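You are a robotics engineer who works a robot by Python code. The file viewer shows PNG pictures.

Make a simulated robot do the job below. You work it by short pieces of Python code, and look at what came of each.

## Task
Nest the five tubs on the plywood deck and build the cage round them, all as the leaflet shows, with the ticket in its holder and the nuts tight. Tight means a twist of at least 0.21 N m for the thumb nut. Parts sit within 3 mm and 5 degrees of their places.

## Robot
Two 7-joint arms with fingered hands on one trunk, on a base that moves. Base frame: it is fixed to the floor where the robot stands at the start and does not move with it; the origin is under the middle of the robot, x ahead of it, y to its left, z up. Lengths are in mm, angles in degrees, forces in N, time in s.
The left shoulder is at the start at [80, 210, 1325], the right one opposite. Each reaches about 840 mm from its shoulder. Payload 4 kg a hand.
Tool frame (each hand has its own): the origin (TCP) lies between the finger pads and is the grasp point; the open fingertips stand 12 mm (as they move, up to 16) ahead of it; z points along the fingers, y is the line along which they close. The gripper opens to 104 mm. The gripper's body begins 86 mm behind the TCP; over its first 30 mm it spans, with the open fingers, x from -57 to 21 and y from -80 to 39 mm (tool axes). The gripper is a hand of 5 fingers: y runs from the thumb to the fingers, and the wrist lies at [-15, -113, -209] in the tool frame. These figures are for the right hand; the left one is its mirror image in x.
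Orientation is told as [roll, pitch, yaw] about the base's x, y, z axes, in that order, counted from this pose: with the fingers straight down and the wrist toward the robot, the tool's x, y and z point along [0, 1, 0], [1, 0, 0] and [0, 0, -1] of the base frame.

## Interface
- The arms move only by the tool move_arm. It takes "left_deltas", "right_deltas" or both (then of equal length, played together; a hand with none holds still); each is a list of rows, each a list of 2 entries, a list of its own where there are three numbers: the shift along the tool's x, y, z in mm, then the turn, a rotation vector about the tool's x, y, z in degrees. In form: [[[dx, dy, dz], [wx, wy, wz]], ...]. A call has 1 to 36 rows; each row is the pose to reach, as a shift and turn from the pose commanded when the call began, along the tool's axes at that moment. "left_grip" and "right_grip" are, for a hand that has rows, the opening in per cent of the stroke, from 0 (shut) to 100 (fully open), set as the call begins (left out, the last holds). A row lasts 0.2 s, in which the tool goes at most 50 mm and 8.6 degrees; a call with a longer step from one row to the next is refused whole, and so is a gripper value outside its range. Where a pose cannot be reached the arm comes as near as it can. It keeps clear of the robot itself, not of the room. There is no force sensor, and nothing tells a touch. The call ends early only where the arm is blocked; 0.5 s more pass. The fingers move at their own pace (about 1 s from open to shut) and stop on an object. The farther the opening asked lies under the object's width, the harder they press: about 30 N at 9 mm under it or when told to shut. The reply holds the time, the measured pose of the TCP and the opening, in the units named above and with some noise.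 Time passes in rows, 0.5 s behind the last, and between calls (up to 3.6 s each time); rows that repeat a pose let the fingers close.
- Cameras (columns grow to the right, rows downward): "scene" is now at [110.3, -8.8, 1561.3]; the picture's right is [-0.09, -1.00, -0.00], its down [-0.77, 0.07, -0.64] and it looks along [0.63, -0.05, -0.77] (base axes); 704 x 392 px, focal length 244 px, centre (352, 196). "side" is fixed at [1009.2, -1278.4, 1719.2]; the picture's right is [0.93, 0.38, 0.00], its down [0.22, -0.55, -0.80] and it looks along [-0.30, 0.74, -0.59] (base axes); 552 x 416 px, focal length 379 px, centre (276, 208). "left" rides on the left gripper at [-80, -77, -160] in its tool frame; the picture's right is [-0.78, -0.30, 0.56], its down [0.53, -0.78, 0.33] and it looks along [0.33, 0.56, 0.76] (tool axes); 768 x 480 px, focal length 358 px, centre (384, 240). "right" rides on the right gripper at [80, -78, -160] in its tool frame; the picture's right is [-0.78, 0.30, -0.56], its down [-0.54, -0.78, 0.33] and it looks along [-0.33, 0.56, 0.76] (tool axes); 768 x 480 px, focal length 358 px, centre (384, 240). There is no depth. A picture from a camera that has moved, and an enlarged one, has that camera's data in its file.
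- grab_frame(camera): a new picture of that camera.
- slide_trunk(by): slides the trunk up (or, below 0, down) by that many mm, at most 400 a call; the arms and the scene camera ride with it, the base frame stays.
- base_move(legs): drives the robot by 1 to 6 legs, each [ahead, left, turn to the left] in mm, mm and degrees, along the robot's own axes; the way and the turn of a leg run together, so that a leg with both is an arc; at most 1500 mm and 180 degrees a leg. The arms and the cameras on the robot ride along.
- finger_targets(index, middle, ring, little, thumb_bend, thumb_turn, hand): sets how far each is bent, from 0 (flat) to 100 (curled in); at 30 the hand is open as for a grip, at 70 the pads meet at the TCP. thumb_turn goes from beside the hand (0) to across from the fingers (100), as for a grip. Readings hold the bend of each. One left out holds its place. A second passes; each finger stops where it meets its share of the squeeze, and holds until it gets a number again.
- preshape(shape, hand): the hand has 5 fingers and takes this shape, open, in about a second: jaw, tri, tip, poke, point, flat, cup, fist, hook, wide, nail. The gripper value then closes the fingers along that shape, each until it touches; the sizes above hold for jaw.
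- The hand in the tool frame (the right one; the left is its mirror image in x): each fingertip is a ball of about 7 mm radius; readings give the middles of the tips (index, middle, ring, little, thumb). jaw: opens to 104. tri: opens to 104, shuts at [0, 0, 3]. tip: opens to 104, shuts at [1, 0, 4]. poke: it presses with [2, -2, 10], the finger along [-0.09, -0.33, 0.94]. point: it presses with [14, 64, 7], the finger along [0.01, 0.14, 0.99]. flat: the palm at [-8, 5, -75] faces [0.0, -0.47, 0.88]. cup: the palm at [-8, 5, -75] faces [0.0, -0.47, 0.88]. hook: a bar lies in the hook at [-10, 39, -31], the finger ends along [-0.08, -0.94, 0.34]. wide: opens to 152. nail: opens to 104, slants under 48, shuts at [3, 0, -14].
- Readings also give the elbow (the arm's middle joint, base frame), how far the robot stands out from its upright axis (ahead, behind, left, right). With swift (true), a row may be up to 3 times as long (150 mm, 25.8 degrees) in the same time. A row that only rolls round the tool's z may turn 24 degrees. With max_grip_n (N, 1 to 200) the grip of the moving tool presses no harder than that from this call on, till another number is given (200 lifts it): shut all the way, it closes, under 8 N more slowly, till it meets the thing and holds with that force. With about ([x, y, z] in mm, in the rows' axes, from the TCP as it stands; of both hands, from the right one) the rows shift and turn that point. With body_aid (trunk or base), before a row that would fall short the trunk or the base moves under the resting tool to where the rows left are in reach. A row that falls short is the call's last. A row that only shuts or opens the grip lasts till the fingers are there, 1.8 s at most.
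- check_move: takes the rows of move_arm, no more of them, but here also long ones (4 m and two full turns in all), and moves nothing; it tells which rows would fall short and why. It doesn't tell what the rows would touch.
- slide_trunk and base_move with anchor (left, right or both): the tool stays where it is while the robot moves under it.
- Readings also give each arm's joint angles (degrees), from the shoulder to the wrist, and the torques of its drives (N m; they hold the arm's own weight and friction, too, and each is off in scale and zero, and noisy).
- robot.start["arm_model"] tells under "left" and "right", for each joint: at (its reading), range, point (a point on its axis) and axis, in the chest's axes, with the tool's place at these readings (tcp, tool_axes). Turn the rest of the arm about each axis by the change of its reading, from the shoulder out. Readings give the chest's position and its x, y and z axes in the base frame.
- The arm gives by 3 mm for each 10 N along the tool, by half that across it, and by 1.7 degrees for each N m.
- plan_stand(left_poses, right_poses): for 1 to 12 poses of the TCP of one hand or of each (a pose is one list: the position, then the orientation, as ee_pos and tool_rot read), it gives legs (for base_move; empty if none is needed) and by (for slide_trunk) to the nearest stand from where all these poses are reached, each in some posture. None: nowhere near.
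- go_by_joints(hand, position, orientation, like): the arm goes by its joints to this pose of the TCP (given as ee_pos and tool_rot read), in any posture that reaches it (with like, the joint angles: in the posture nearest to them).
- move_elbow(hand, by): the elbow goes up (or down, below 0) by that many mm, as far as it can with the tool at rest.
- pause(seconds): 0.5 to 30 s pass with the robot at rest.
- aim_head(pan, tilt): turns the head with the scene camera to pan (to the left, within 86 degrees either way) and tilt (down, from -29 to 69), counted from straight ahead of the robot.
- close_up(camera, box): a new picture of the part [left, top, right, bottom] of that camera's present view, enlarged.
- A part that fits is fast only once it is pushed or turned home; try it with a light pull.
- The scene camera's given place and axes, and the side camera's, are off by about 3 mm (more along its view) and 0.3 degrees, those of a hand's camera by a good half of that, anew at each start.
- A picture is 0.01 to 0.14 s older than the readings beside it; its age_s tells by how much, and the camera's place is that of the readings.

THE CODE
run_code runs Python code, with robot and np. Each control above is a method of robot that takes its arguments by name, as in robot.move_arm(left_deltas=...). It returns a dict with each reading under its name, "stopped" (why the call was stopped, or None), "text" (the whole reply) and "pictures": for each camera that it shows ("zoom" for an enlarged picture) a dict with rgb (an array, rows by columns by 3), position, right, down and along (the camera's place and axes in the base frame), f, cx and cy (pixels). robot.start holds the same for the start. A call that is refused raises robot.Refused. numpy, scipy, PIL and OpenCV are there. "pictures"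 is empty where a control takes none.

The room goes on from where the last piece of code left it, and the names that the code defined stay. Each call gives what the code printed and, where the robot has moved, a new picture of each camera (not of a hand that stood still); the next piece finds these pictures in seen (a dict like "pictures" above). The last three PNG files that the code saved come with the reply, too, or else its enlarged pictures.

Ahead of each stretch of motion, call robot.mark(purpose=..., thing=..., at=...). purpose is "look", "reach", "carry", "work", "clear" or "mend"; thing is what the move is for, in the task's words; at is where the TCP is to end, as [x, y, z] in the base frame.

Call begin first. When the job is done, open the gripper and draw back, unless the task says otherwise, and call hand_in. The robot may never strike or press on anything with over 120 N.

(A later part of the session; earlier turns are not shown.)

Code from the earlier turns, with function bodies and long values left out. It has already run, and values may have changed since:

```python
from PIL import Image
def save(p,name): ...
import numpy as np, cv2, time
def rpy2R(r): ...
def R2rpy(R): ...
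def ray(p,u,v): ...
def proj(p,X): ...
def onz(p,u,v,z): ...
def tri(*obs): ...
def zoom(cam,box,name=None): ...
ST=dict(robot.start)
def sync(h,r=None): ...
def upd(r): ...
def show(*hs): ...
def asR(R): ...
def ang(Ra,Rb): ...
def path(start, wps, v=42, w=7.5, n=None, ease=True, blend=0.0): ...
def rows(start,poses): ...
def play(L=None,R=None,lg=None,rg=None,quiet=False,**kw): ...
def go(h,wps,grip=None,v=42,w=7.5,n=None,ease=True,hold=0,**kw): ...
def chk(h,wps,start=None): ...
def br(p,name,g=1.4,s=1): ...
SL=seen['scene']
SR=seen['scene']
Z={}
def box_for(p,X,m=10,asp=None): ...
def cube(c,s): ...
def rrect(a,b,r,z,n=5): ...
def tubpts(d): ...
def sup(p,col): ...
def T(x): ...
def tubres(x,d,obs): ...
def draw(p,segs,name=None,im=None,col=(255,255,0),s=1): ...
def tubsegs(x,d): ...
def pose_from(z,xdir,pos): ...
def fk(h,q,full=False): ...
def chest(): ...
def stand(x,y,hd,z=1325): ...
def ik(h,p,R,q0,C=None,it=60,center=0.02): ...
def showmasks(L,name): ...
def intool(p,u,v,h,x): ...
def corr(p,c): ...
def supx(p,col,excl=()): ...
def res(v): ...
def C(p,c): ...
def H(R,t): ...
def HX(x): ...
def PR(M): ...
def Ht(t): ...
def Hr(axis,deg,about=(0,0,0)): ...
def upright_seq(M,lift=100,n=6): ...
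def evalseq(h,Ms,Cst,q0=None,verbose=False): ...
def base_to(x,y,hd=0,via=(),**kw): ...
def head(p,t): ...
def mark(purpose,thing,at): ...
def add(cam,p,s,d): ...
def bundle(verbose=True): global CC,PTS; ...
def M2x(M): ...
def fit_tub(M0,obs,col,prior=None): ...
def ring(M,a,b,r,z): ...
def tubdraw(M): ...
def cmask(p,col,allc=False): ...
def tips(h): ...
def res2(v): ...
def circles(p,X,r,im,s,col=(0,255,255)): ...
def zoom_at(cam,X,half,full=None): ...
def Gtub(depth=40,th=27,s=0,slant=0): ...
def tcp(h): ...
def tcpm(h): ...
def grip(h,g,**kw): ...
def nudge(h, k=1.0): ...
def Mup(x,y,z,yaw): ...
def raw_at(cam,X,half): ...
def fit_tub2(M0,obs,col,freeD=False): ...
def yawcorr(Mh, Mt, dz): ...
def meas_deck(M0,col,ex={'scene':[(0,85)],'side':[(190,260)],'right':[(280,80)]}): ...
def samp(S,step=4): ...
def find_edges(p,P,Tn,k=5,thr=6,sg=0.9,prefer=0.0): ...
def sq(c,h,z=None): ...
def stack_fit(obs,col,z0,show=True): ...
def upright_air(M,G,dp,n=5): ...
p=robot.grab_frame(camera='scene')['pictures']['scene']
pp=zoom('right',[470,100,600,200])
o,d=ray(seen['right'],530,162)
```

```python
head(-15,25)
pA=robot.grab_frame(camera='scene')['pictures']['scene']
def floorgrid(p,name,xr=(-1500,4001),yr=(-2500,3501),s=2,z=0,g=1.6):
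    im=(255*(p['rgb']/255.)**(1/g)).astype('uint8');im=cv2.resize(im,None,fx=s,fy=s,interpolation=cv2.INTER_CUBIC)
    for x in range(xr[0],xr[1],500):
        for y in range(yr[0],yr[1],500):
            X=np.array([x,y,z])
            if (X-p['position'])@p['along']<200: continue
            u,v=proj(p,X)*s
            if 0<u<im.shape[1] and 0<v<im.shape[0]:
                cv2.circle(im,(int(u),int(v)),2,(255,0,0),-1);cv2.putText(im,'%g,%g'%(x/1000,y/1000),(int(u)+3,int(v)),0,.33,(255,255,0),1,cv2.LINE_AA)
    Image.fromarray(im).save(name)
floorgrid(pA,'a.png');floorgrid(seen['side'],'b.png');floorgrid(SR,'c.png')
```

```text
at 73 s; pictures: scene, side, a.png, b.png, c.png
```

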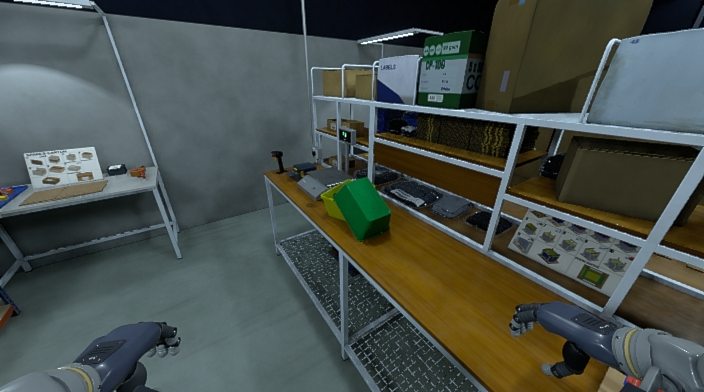

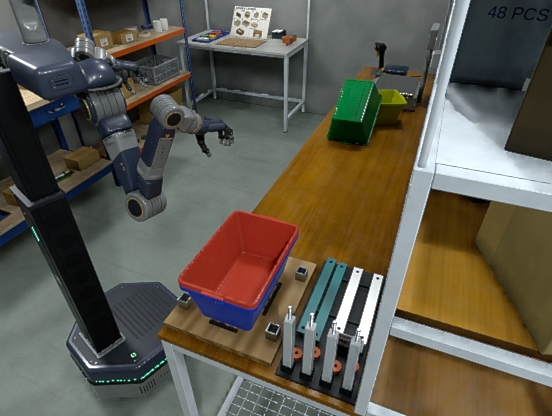

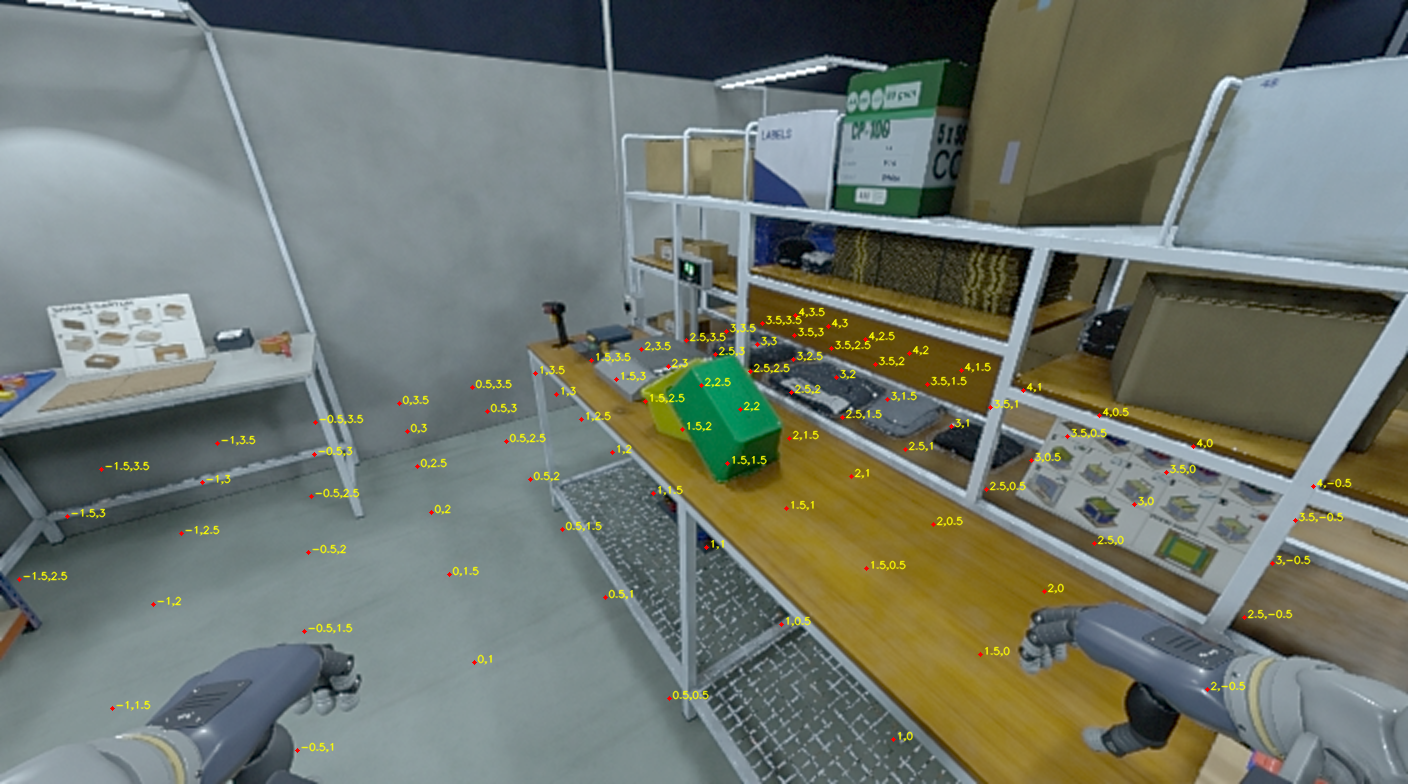

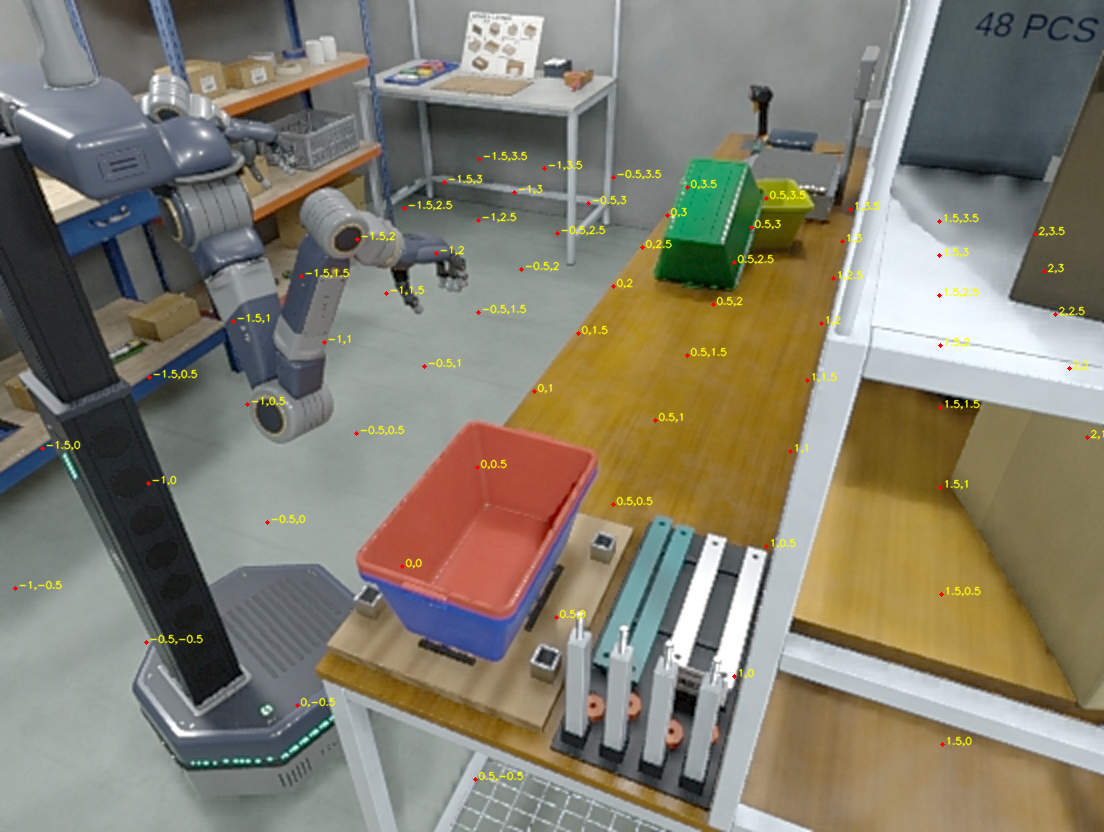

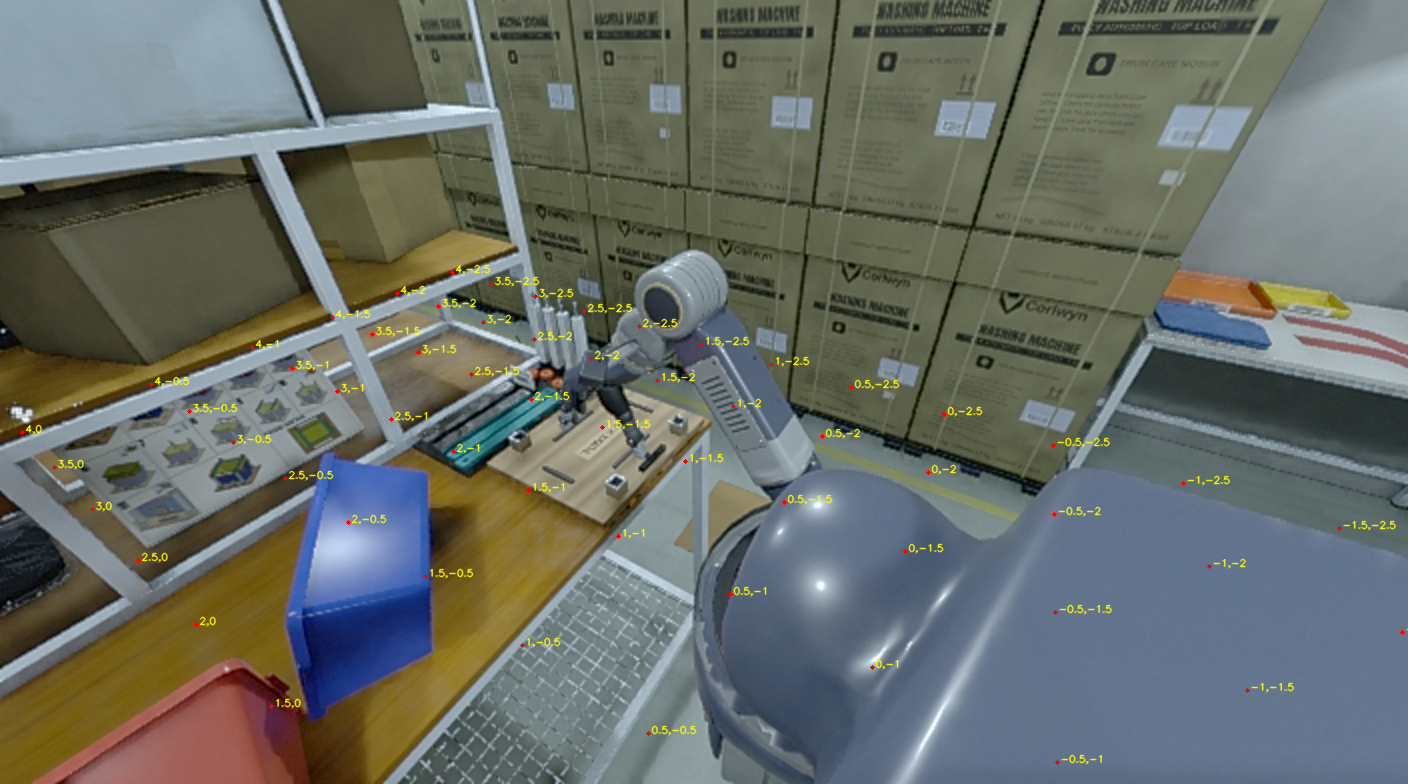

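```python
def handcam(h,pos,rot):
    R=rpy2R(rot);s=1 if h=='right' else -1
    return dict(position=np.array(pos)+R@[80*s,-78,-160],right=R@[-.78,.30*s,-.56*s],down=R@[-.54*s,-.78,.33],along=R@[-.33*s,.56,.76],f=358,cx=384,cy=240)
pc=handcam('right',[364.9,-1171.6,1170.4],[-0.2,-15.2,5.3])
for n,uv in [('near leg',(10,380)),('far leg',(270,148)),('carton corner',(360,122)),('carton left',(283,55)),('carton right',(405,68)),('carton2',(438,95)),('crate',(418,125)),('crate2',(443,150)),('card1',(170,340)),('card2',(272,393)),('wall',(410,420)),('wall2',(455,160))]: print(n,onz(pc,*uv,0))
print(onz(pc,360,5,890))
print(ST['stands out'])
br(zoom('scene',[240,130,380,270]),'a.png',s=2,g=1.6)
```

```text
near leg [ 516.5 -832.2    0. ]
far leg [1961.  -833.4    0. ]
carton corner [ 2975.6 -1142.2     0. ]
carton left [2957.4 -406.6    0. ]
carton right [ 4932.6 -1185.8     0. ]
carton2 [ 5109.8 -1727.8     0. ]
crate [ 3816.4 -1619.4     0. ]
crate2 [ 3784.  -1982.1     0. ]
card1 [  794.3 -1073.1     0. ]
card2 [  810.3 -1468.      0. ]
wall [ 1010.9 -2110.1     0. ]
wall2 [ 3810.7 -2157.7     0. ]
[1919.4 -837.5  890. ]
[468.0, 270.0, 541.0, 483.0]
at 73 s; pictures: a.png
```

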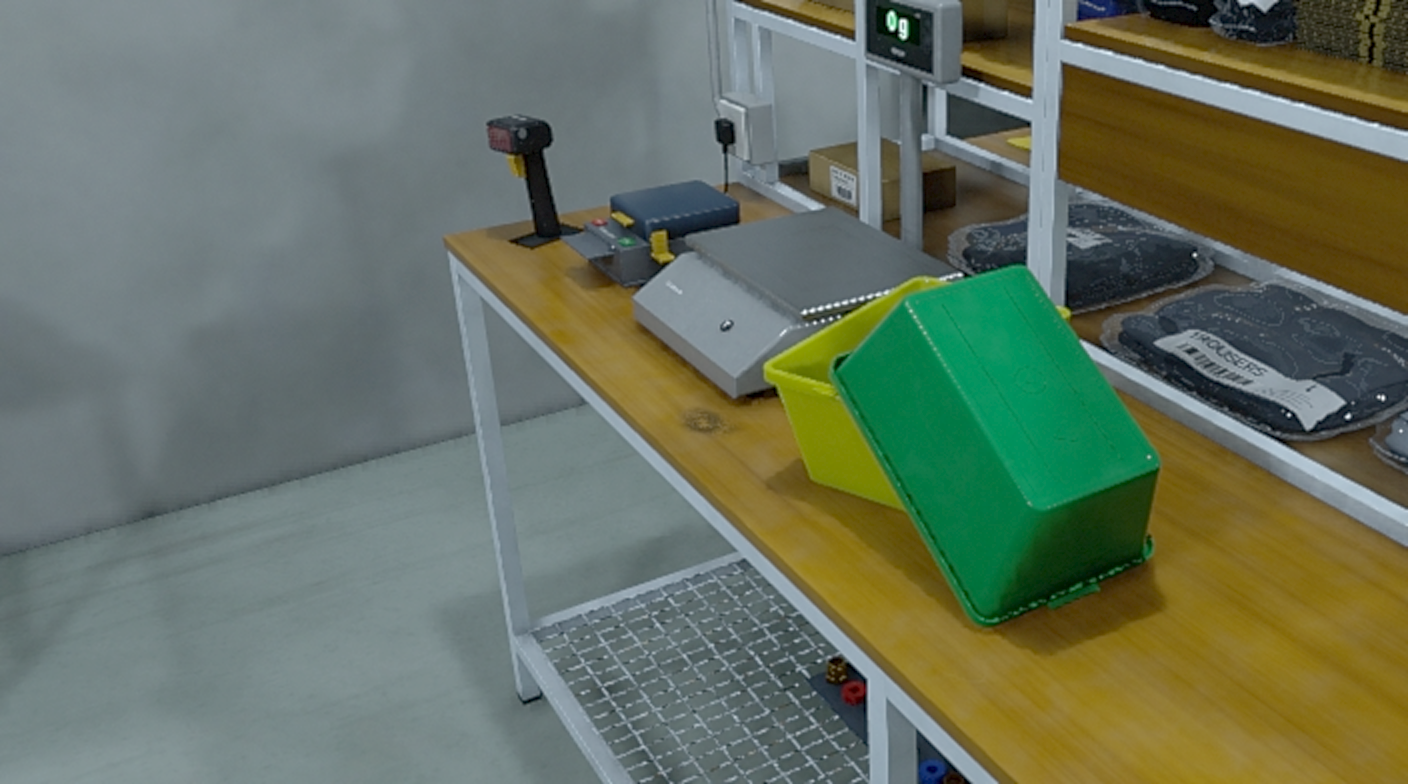

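```python
print(tri((SL,299,54),(pA,360,42)),tri((SL,362,42),(pA,418,30)),tri((SL,390,46),(pA,442,33)))
print(onz(pA,180,258,0),onz(pA,277,254,0),onz(pA,250,212,0))
br(zoom('scene',[330,10,470,100]),'a.png',s=1.5,g=1.6)
im=cv2.resize(SL['rgb'][20:130,260:420],None,fx=6,fy=6,interpolation=cv2.INTER_CUBIC);Image.fromarray(im).save('b.png')
floorgrid(Z['s_all'],'c.png')
```

```text
(array([2432.1, 2891.9, 2116.9]), [5.7, 5.7]) (array([2753.8, 2114.6, 2195.6]), [14.0, 14.0]) (array([2649.4, 1661.2, 2095.4]), [10.6, 10.6])
[-296.9 2170.7    0. ] [ 522.  1679.9    0. ] [ 524.9 2759.7    0. ]
at 73 s; pictures: a.png, b.png, c.png
```

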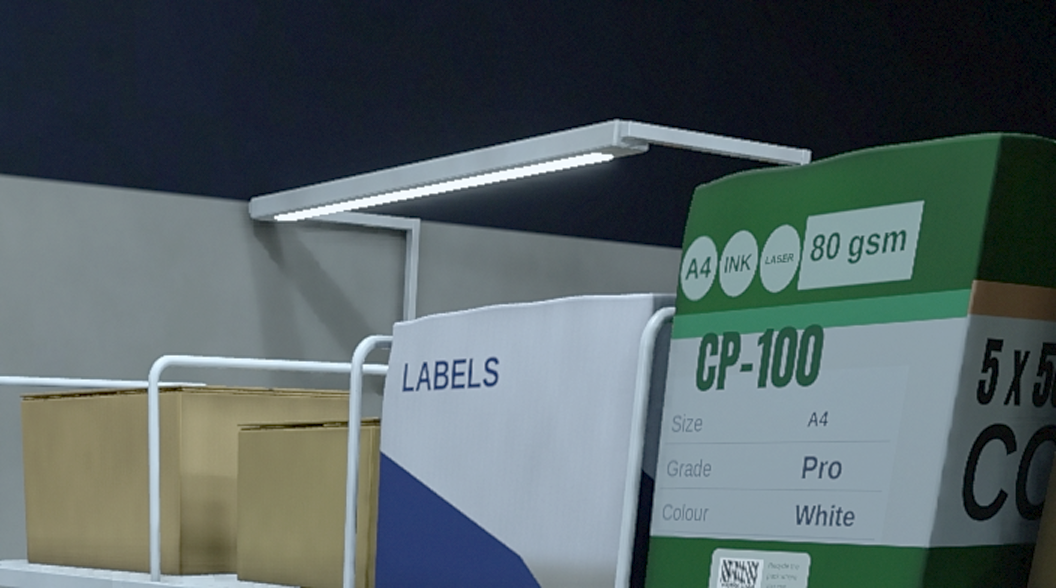

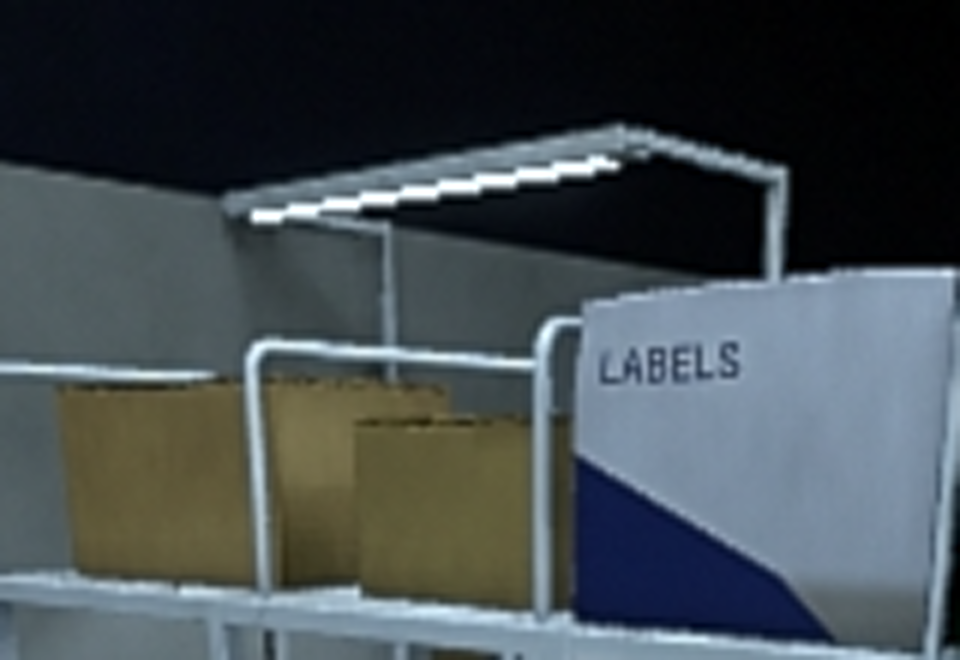

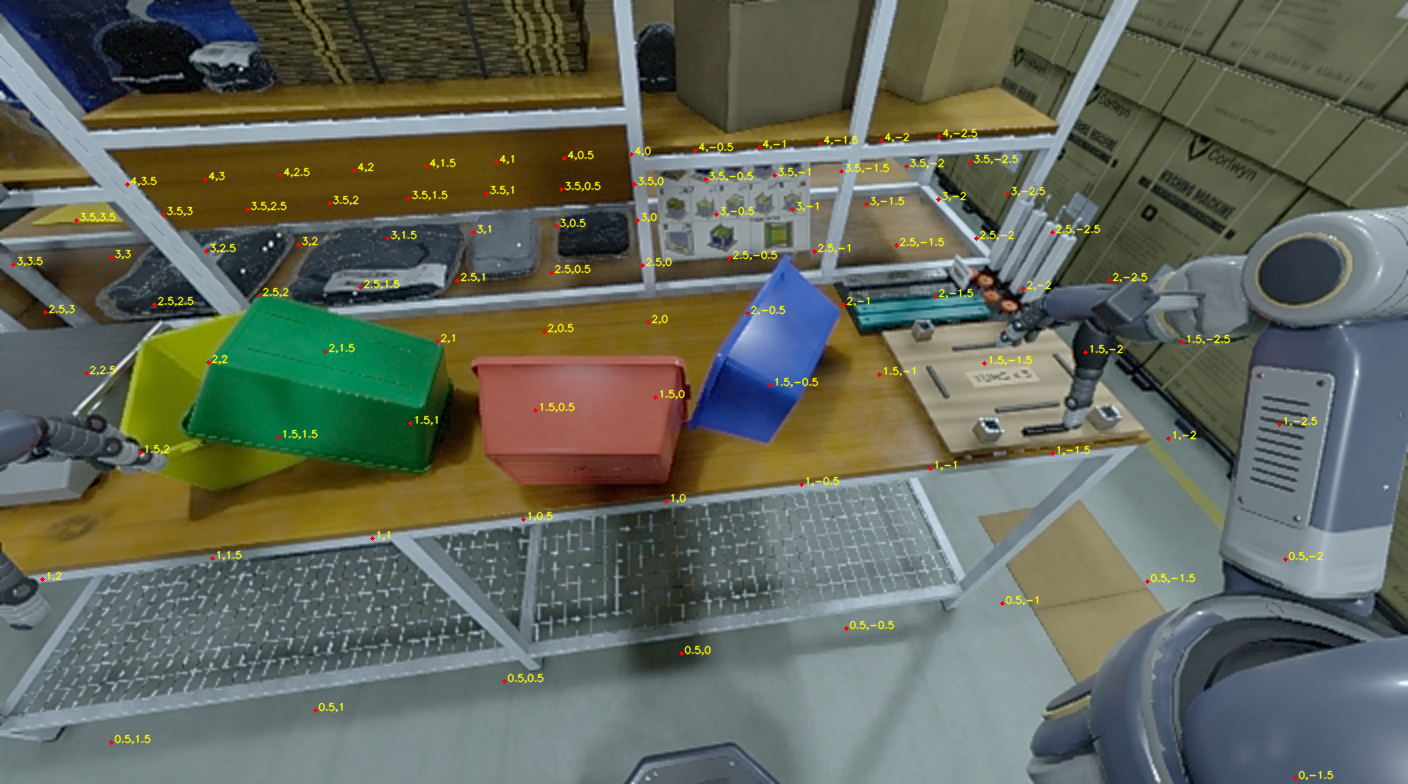

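```python
mark('reach','purple tub',[1800,850,1000])
base_to(-230,-1690,90,via=[(-200,-1000,90)]);head(-80,40)
p=robot.grab_frame(camera='scene')['pictures']['scene'];floorgrid(p,'a.png');pB=p
```

```text
[[np.float64(-503.4), np.float64(59.7), 19.9], [np.float64(-690.0), np.float64(30.0), 0]] -> [-232.4, -1683.9, 90.1] stopped None
at 82 s; pictures: scene, right, left, side, a.png
```

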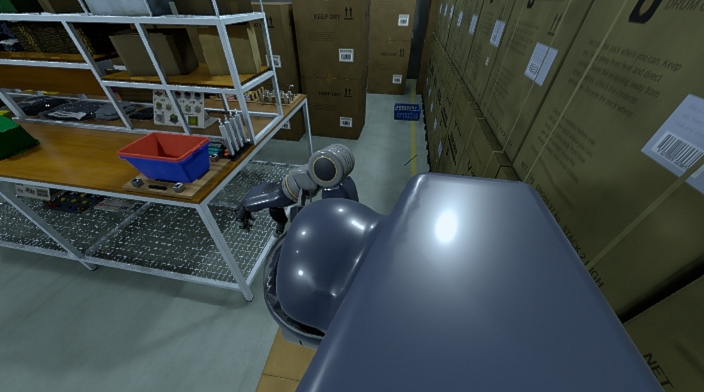

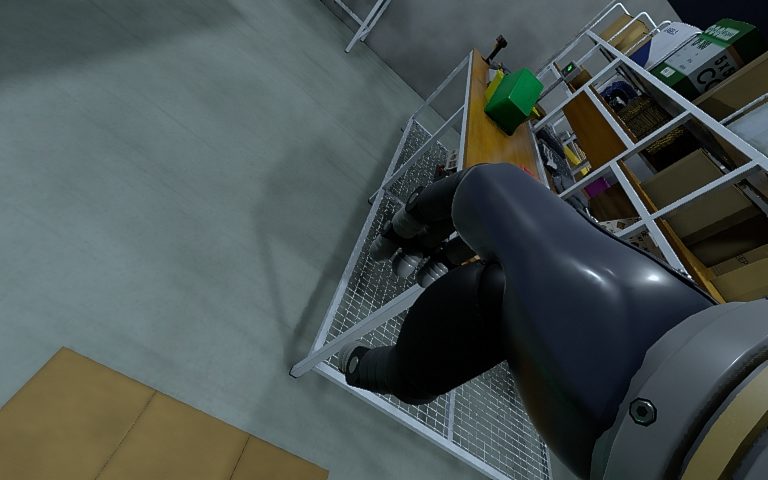

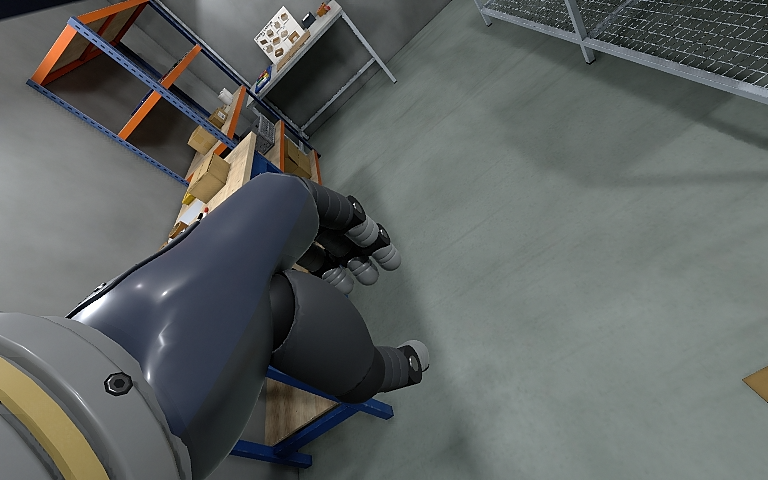

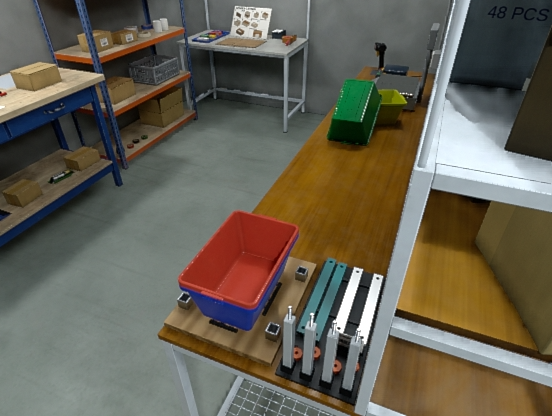

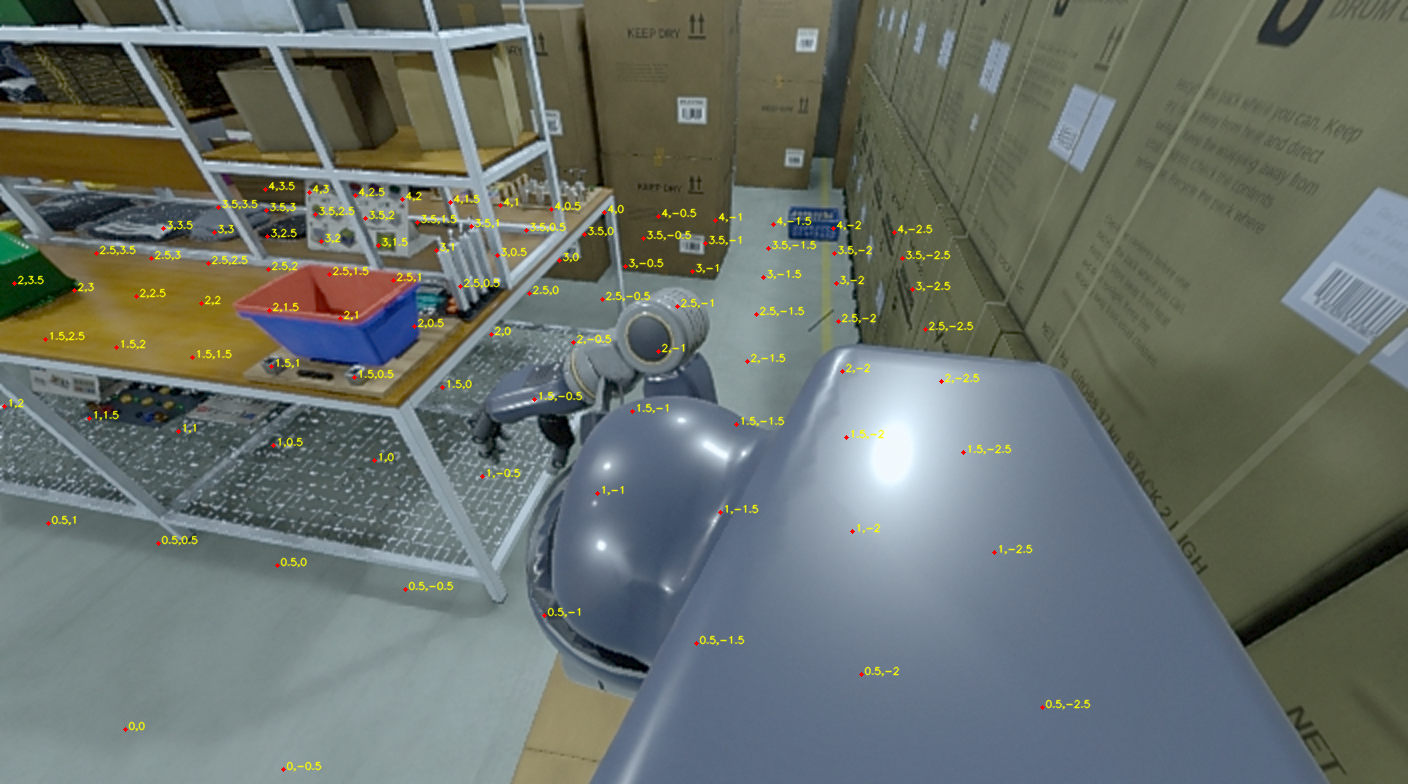

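```python
print(onz(seen['right'],63,347,0),onz(seen['right'],328,472,0),onz(seen['right'],156,391,0),onz(seen['right'],249,434,0),onz(seen['left'],743,379,0))
print('before',onz(Z['s_all'],490,258.5,0),onz(Z['s_all'],540,249.5,0),onz(Z['s_all'],513,305,0))
print('wall',onz(pB,431,172,0),onz(pB,426,135,0),'stick',onz(pB,405,165,0),onz(pB,417,155,0),'carton',onz(pB,358,139,0),onz(pB,300,140,0))
```

```text
[ -129.1 -1106.2     0. ] [  789.2 -1079.1     0. ] [  145.6 -1098.5     0. ] [  466.6 -1086.7     0. ] [ -119.2 -1101.9     0. ]
before [  785.4 -1083.8     0. ] [  801.3 -1476.9     0. ] [  472.5 -1063.1     0. ]
wall [ 2281.2 -2121.2     0. ] [ 3229.7 -2115.      0. ] stick [ 2377. -1828.     0.] [ 2637.6 -1973.8     0. ] carton [ 2934.5 -1176.2     0. ] [2762.5 -392.3    0. ]
at 82 s; pictures: none, as the robot has not moved
```

```python
base_to(2340,-1400,150,via=[(1000,-1620,90),(1900,-1550,110)]);head(-55,35)
p=robot.grab_frame(camera='scene')['pictures']['scene'];floorgrid(p,'a.png');pC=p
```

```text
[[np.float64(62.8), np.float64(-1232.5), -0.1], [np.float64(-87.8), np.float64(-903.1), 20], [np.float64(-171.4), np.float64(-442.4), 40]] -> [2348.4, -1436.1, 149.3] stopped None
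at 97 s; pictures: scene, right, left, side, a.png
```

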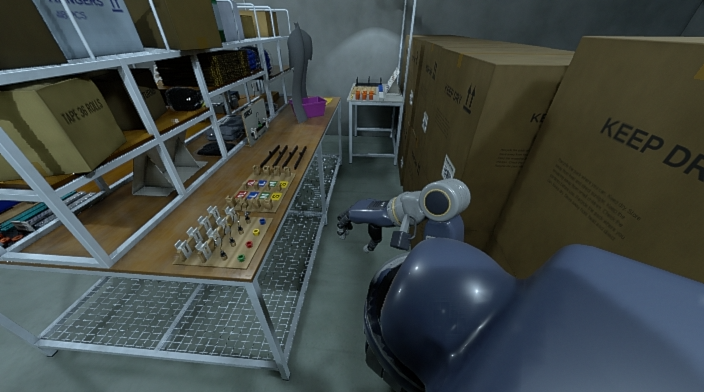

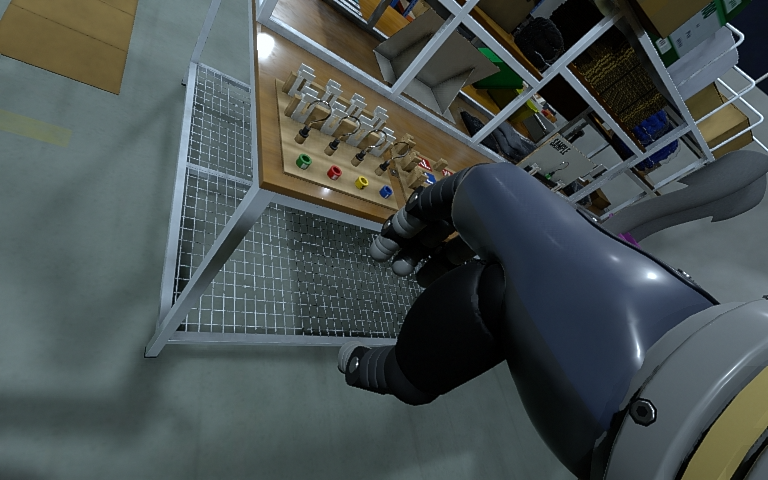

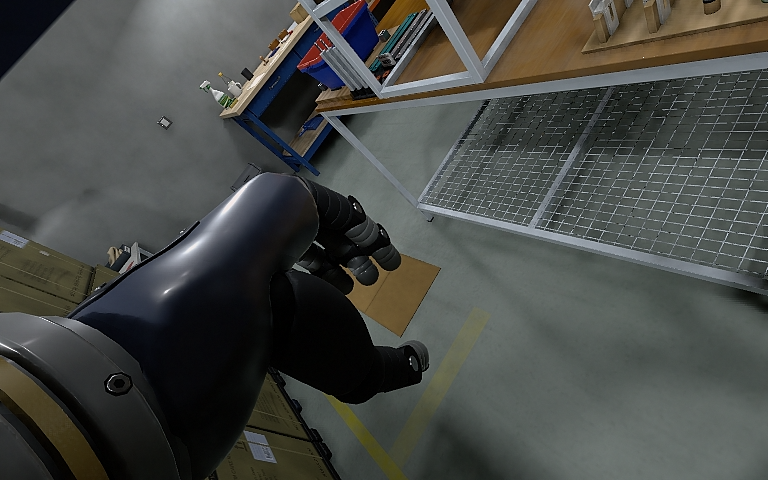

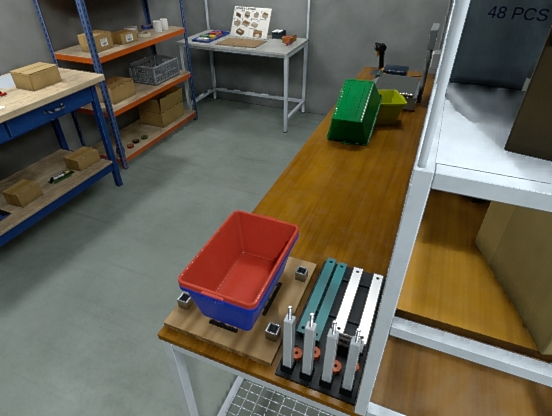

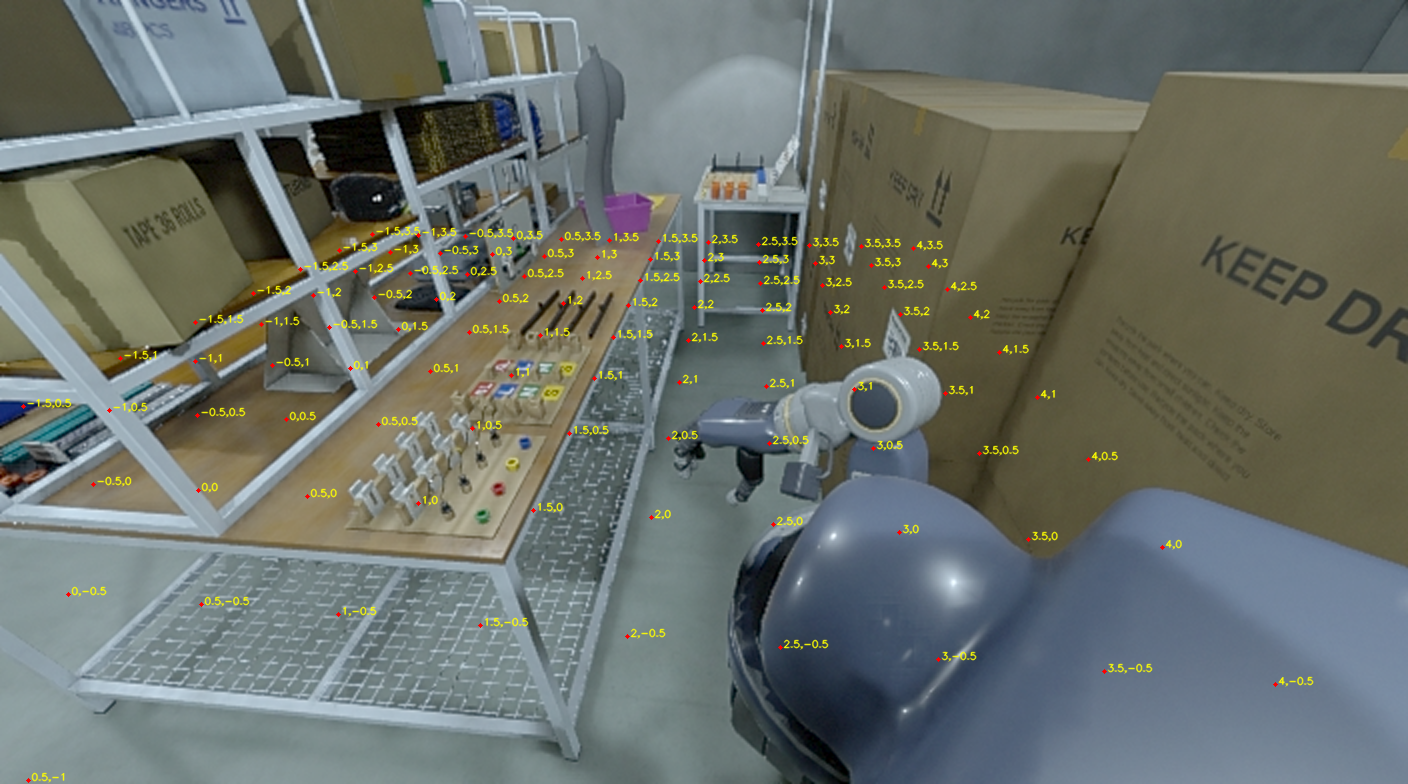

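```python
pz=zoom('scene',[260,15,420,170]);br(pz,'a.png',s=2.4,g=1.6)
print('edge',onz(pC,251,279,890),onz(pC,340,98,890),'carton',onz(pC,403,190,0),onz(pC,399,165,0),'table leg',onz(pC,351,162,0))
for n,uv in[('form base',(300,121)),('tub base',(323,116)),('tub base2',(307,117))]: print(n,onz(pC,*uv,892))
```

```text
edge [1942.1 -854.3  890. ] [1957.8 1599.3  890. ] carton [2733.7 1081.6    0. ] [2738.6 1705.     0. ] table leg [2072.5 1744.2    0. ]
form base [1703.6  751.1  892. ]
tub base [1879.6  907.8  892. ]
tub base2 [1739.3  867.1  892. ]
at 97 s; pictures: a.png
```

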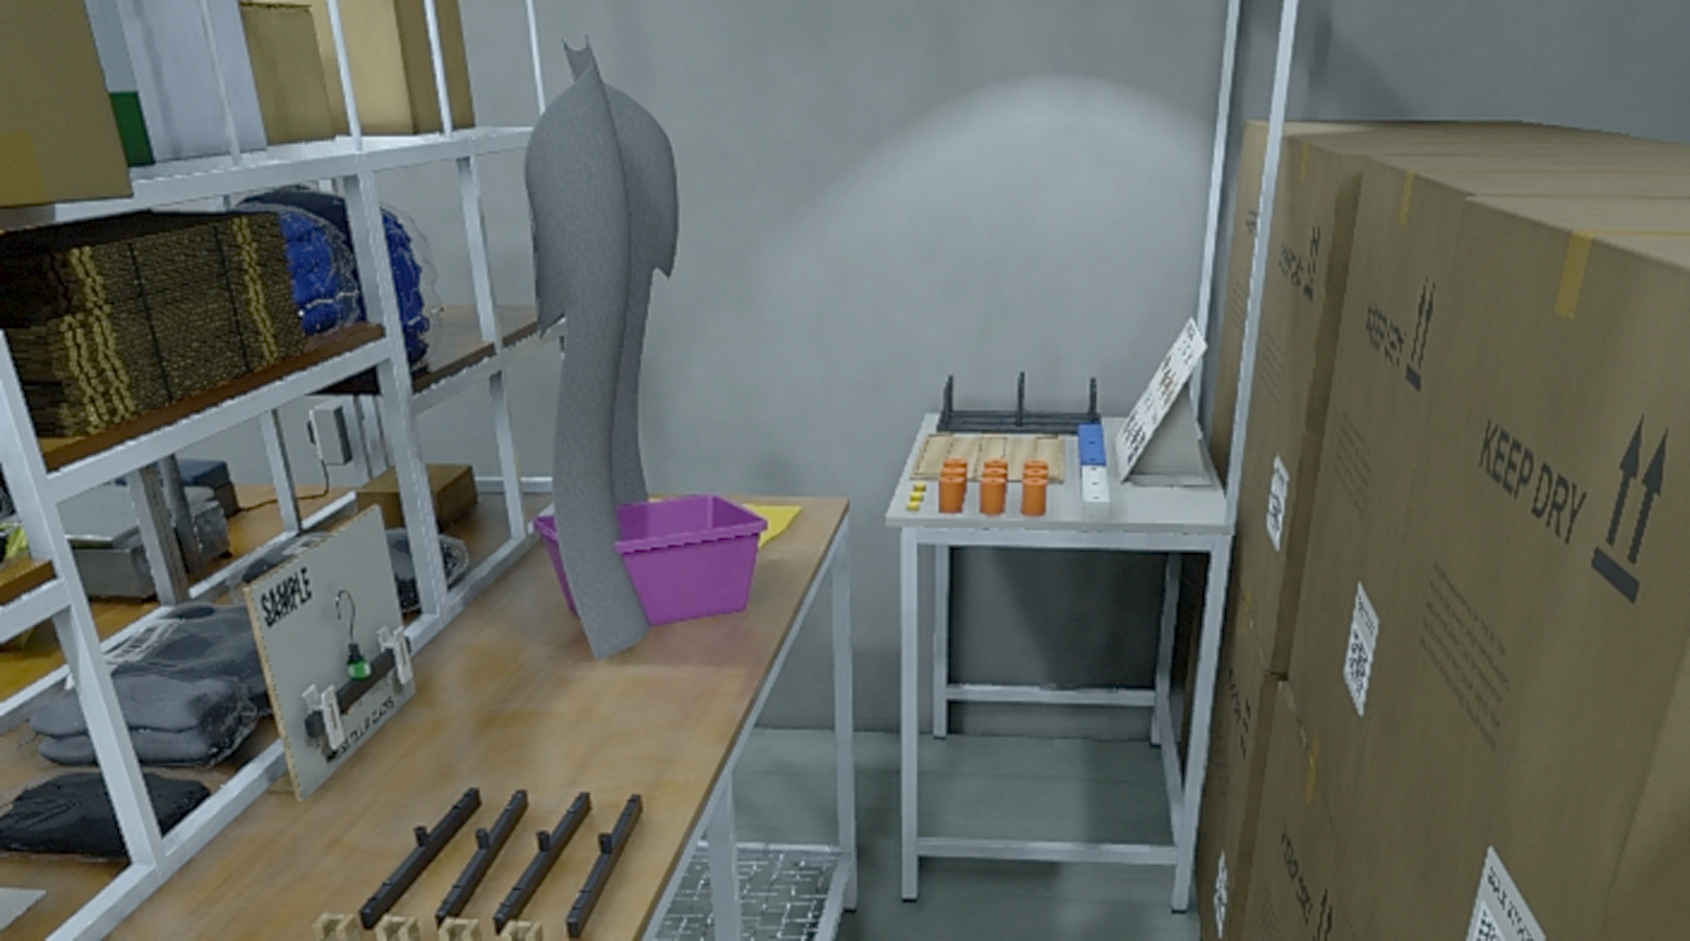

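```python
base_to(2345,-200,180,via=[(2345,-1050,180)])
base_to(2345,800,180);head(-10,42)
```

```text
[[np.float64(106.8), np.float64(-375.8), 30.7], [np.float64(0.0), np.float64(-850.0), 0]] -> [2344.5, -201.6, 179.7] stopped None
[[np.float64(2.1), np.float64(-1001.6), 0.3]] -> [2347.3, 799.3, 179.6] stopped None
at 111 s; pictures: scene, right, left, side
```

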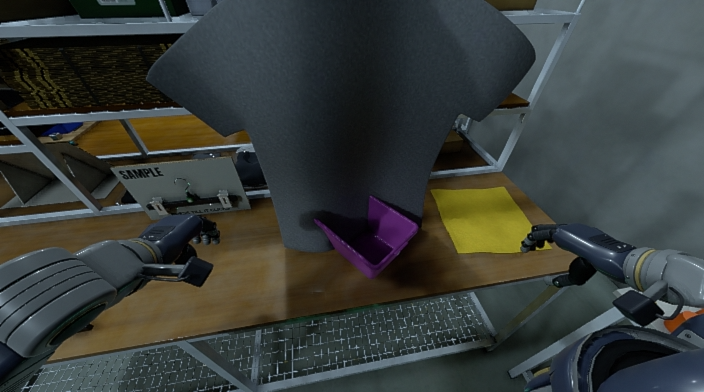

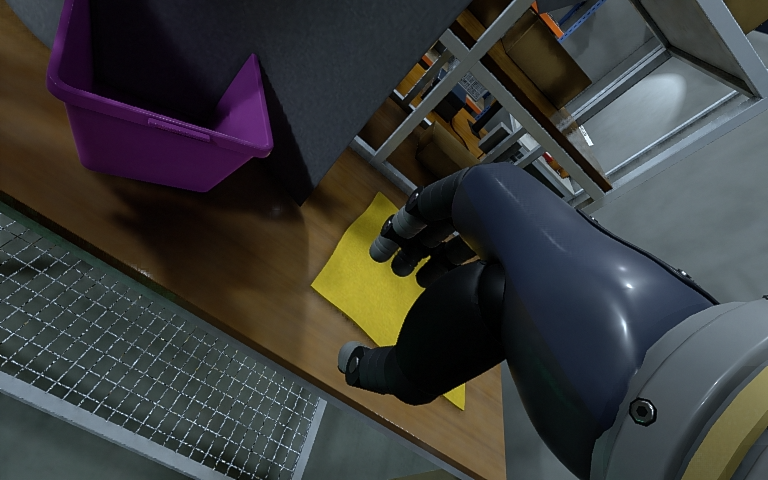

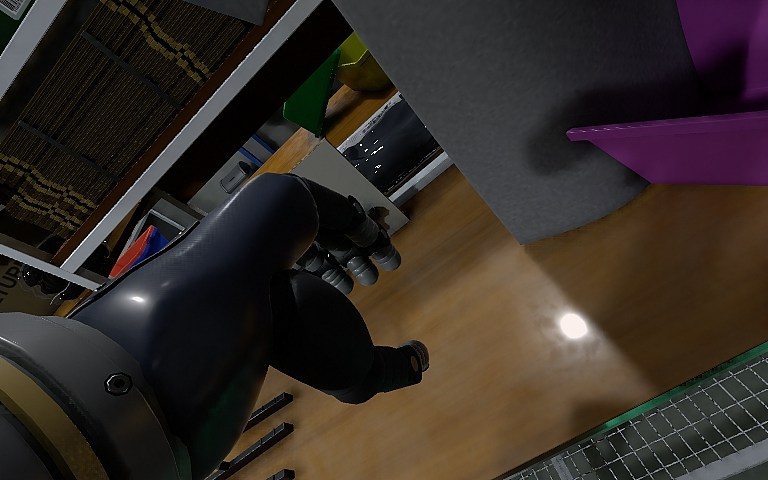

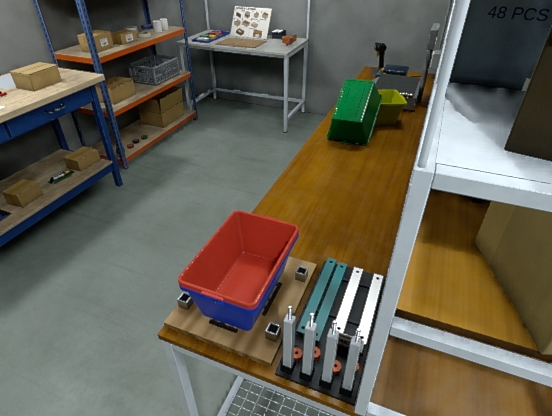

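```python
sc=seen['scene'];ps=zoom('scene',[270,180,440,290]);br(ps,'a.png',s=2,g=2)
for n,uv in[('corner near',(372,271)),('long wall end',(315,220)),('corner right',(419,226)),('far wall end',(369,197))]: print(n,onz(C(sc,'scene'),*uv,1025))
for n,uv in[('shirt L',(285,247)),('shirt mid',(320,252)),('shirt R',(421,228))]: print(n,onz(C(sc,'scene'),*uv,891))
print(onz(seen['left'],524,245,891),onz(seen['left'],648,185,891),onz(seen['right'],301,205,891),onz(seen['left'],568,133,1025),onz(seen['right'],254,54,1025))
c0=onz(C(sc,'scene'),372,271,1025);c1=onz(C(sc,'scene'),315,220,1025);c2=onz(C(sc,'scene'),419,226,1025)
ux=(c0-c1)/np.linalg.norm(c0-c1);uy=np.array([-ux[1],ux[0],0]);print(ux,uy)
Mp=H(np.c_[ux,uy,[0,0,1]],c0-ux*148+uy*97);Mp[2,3]=893.5
draw(C(ps,'scene'),tubdraw(Mp),'b.png',s=1.5);draw(C(pz,'scene'),tubdraw(Mp),'c.png',s=2)
```

```text
corner near [1921.2  922.2 1025. ]
long wall end [1724.4  792.6 1025. ]
corner right [1800.7 1093.6 1025. ]
far wall end [1651.4  976.6 1025. ]
shirt L [1705.9  679.6  891. ]
shirt mid [1746.3  794.7  891. ]
shirt R [1705.  1165.5  891. ]
[1710.9  683.2  891. ] [1744.2  844.3  891. ] [1698.6 1165.6  891. ] [1724.8  792.  1025. ] [1648.1  981.5 1025. ]
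[0.8 0.6 0. ] [-0.6  0.8  0. ]
at 111 s; pictures: a.png, b.png, c.png
```

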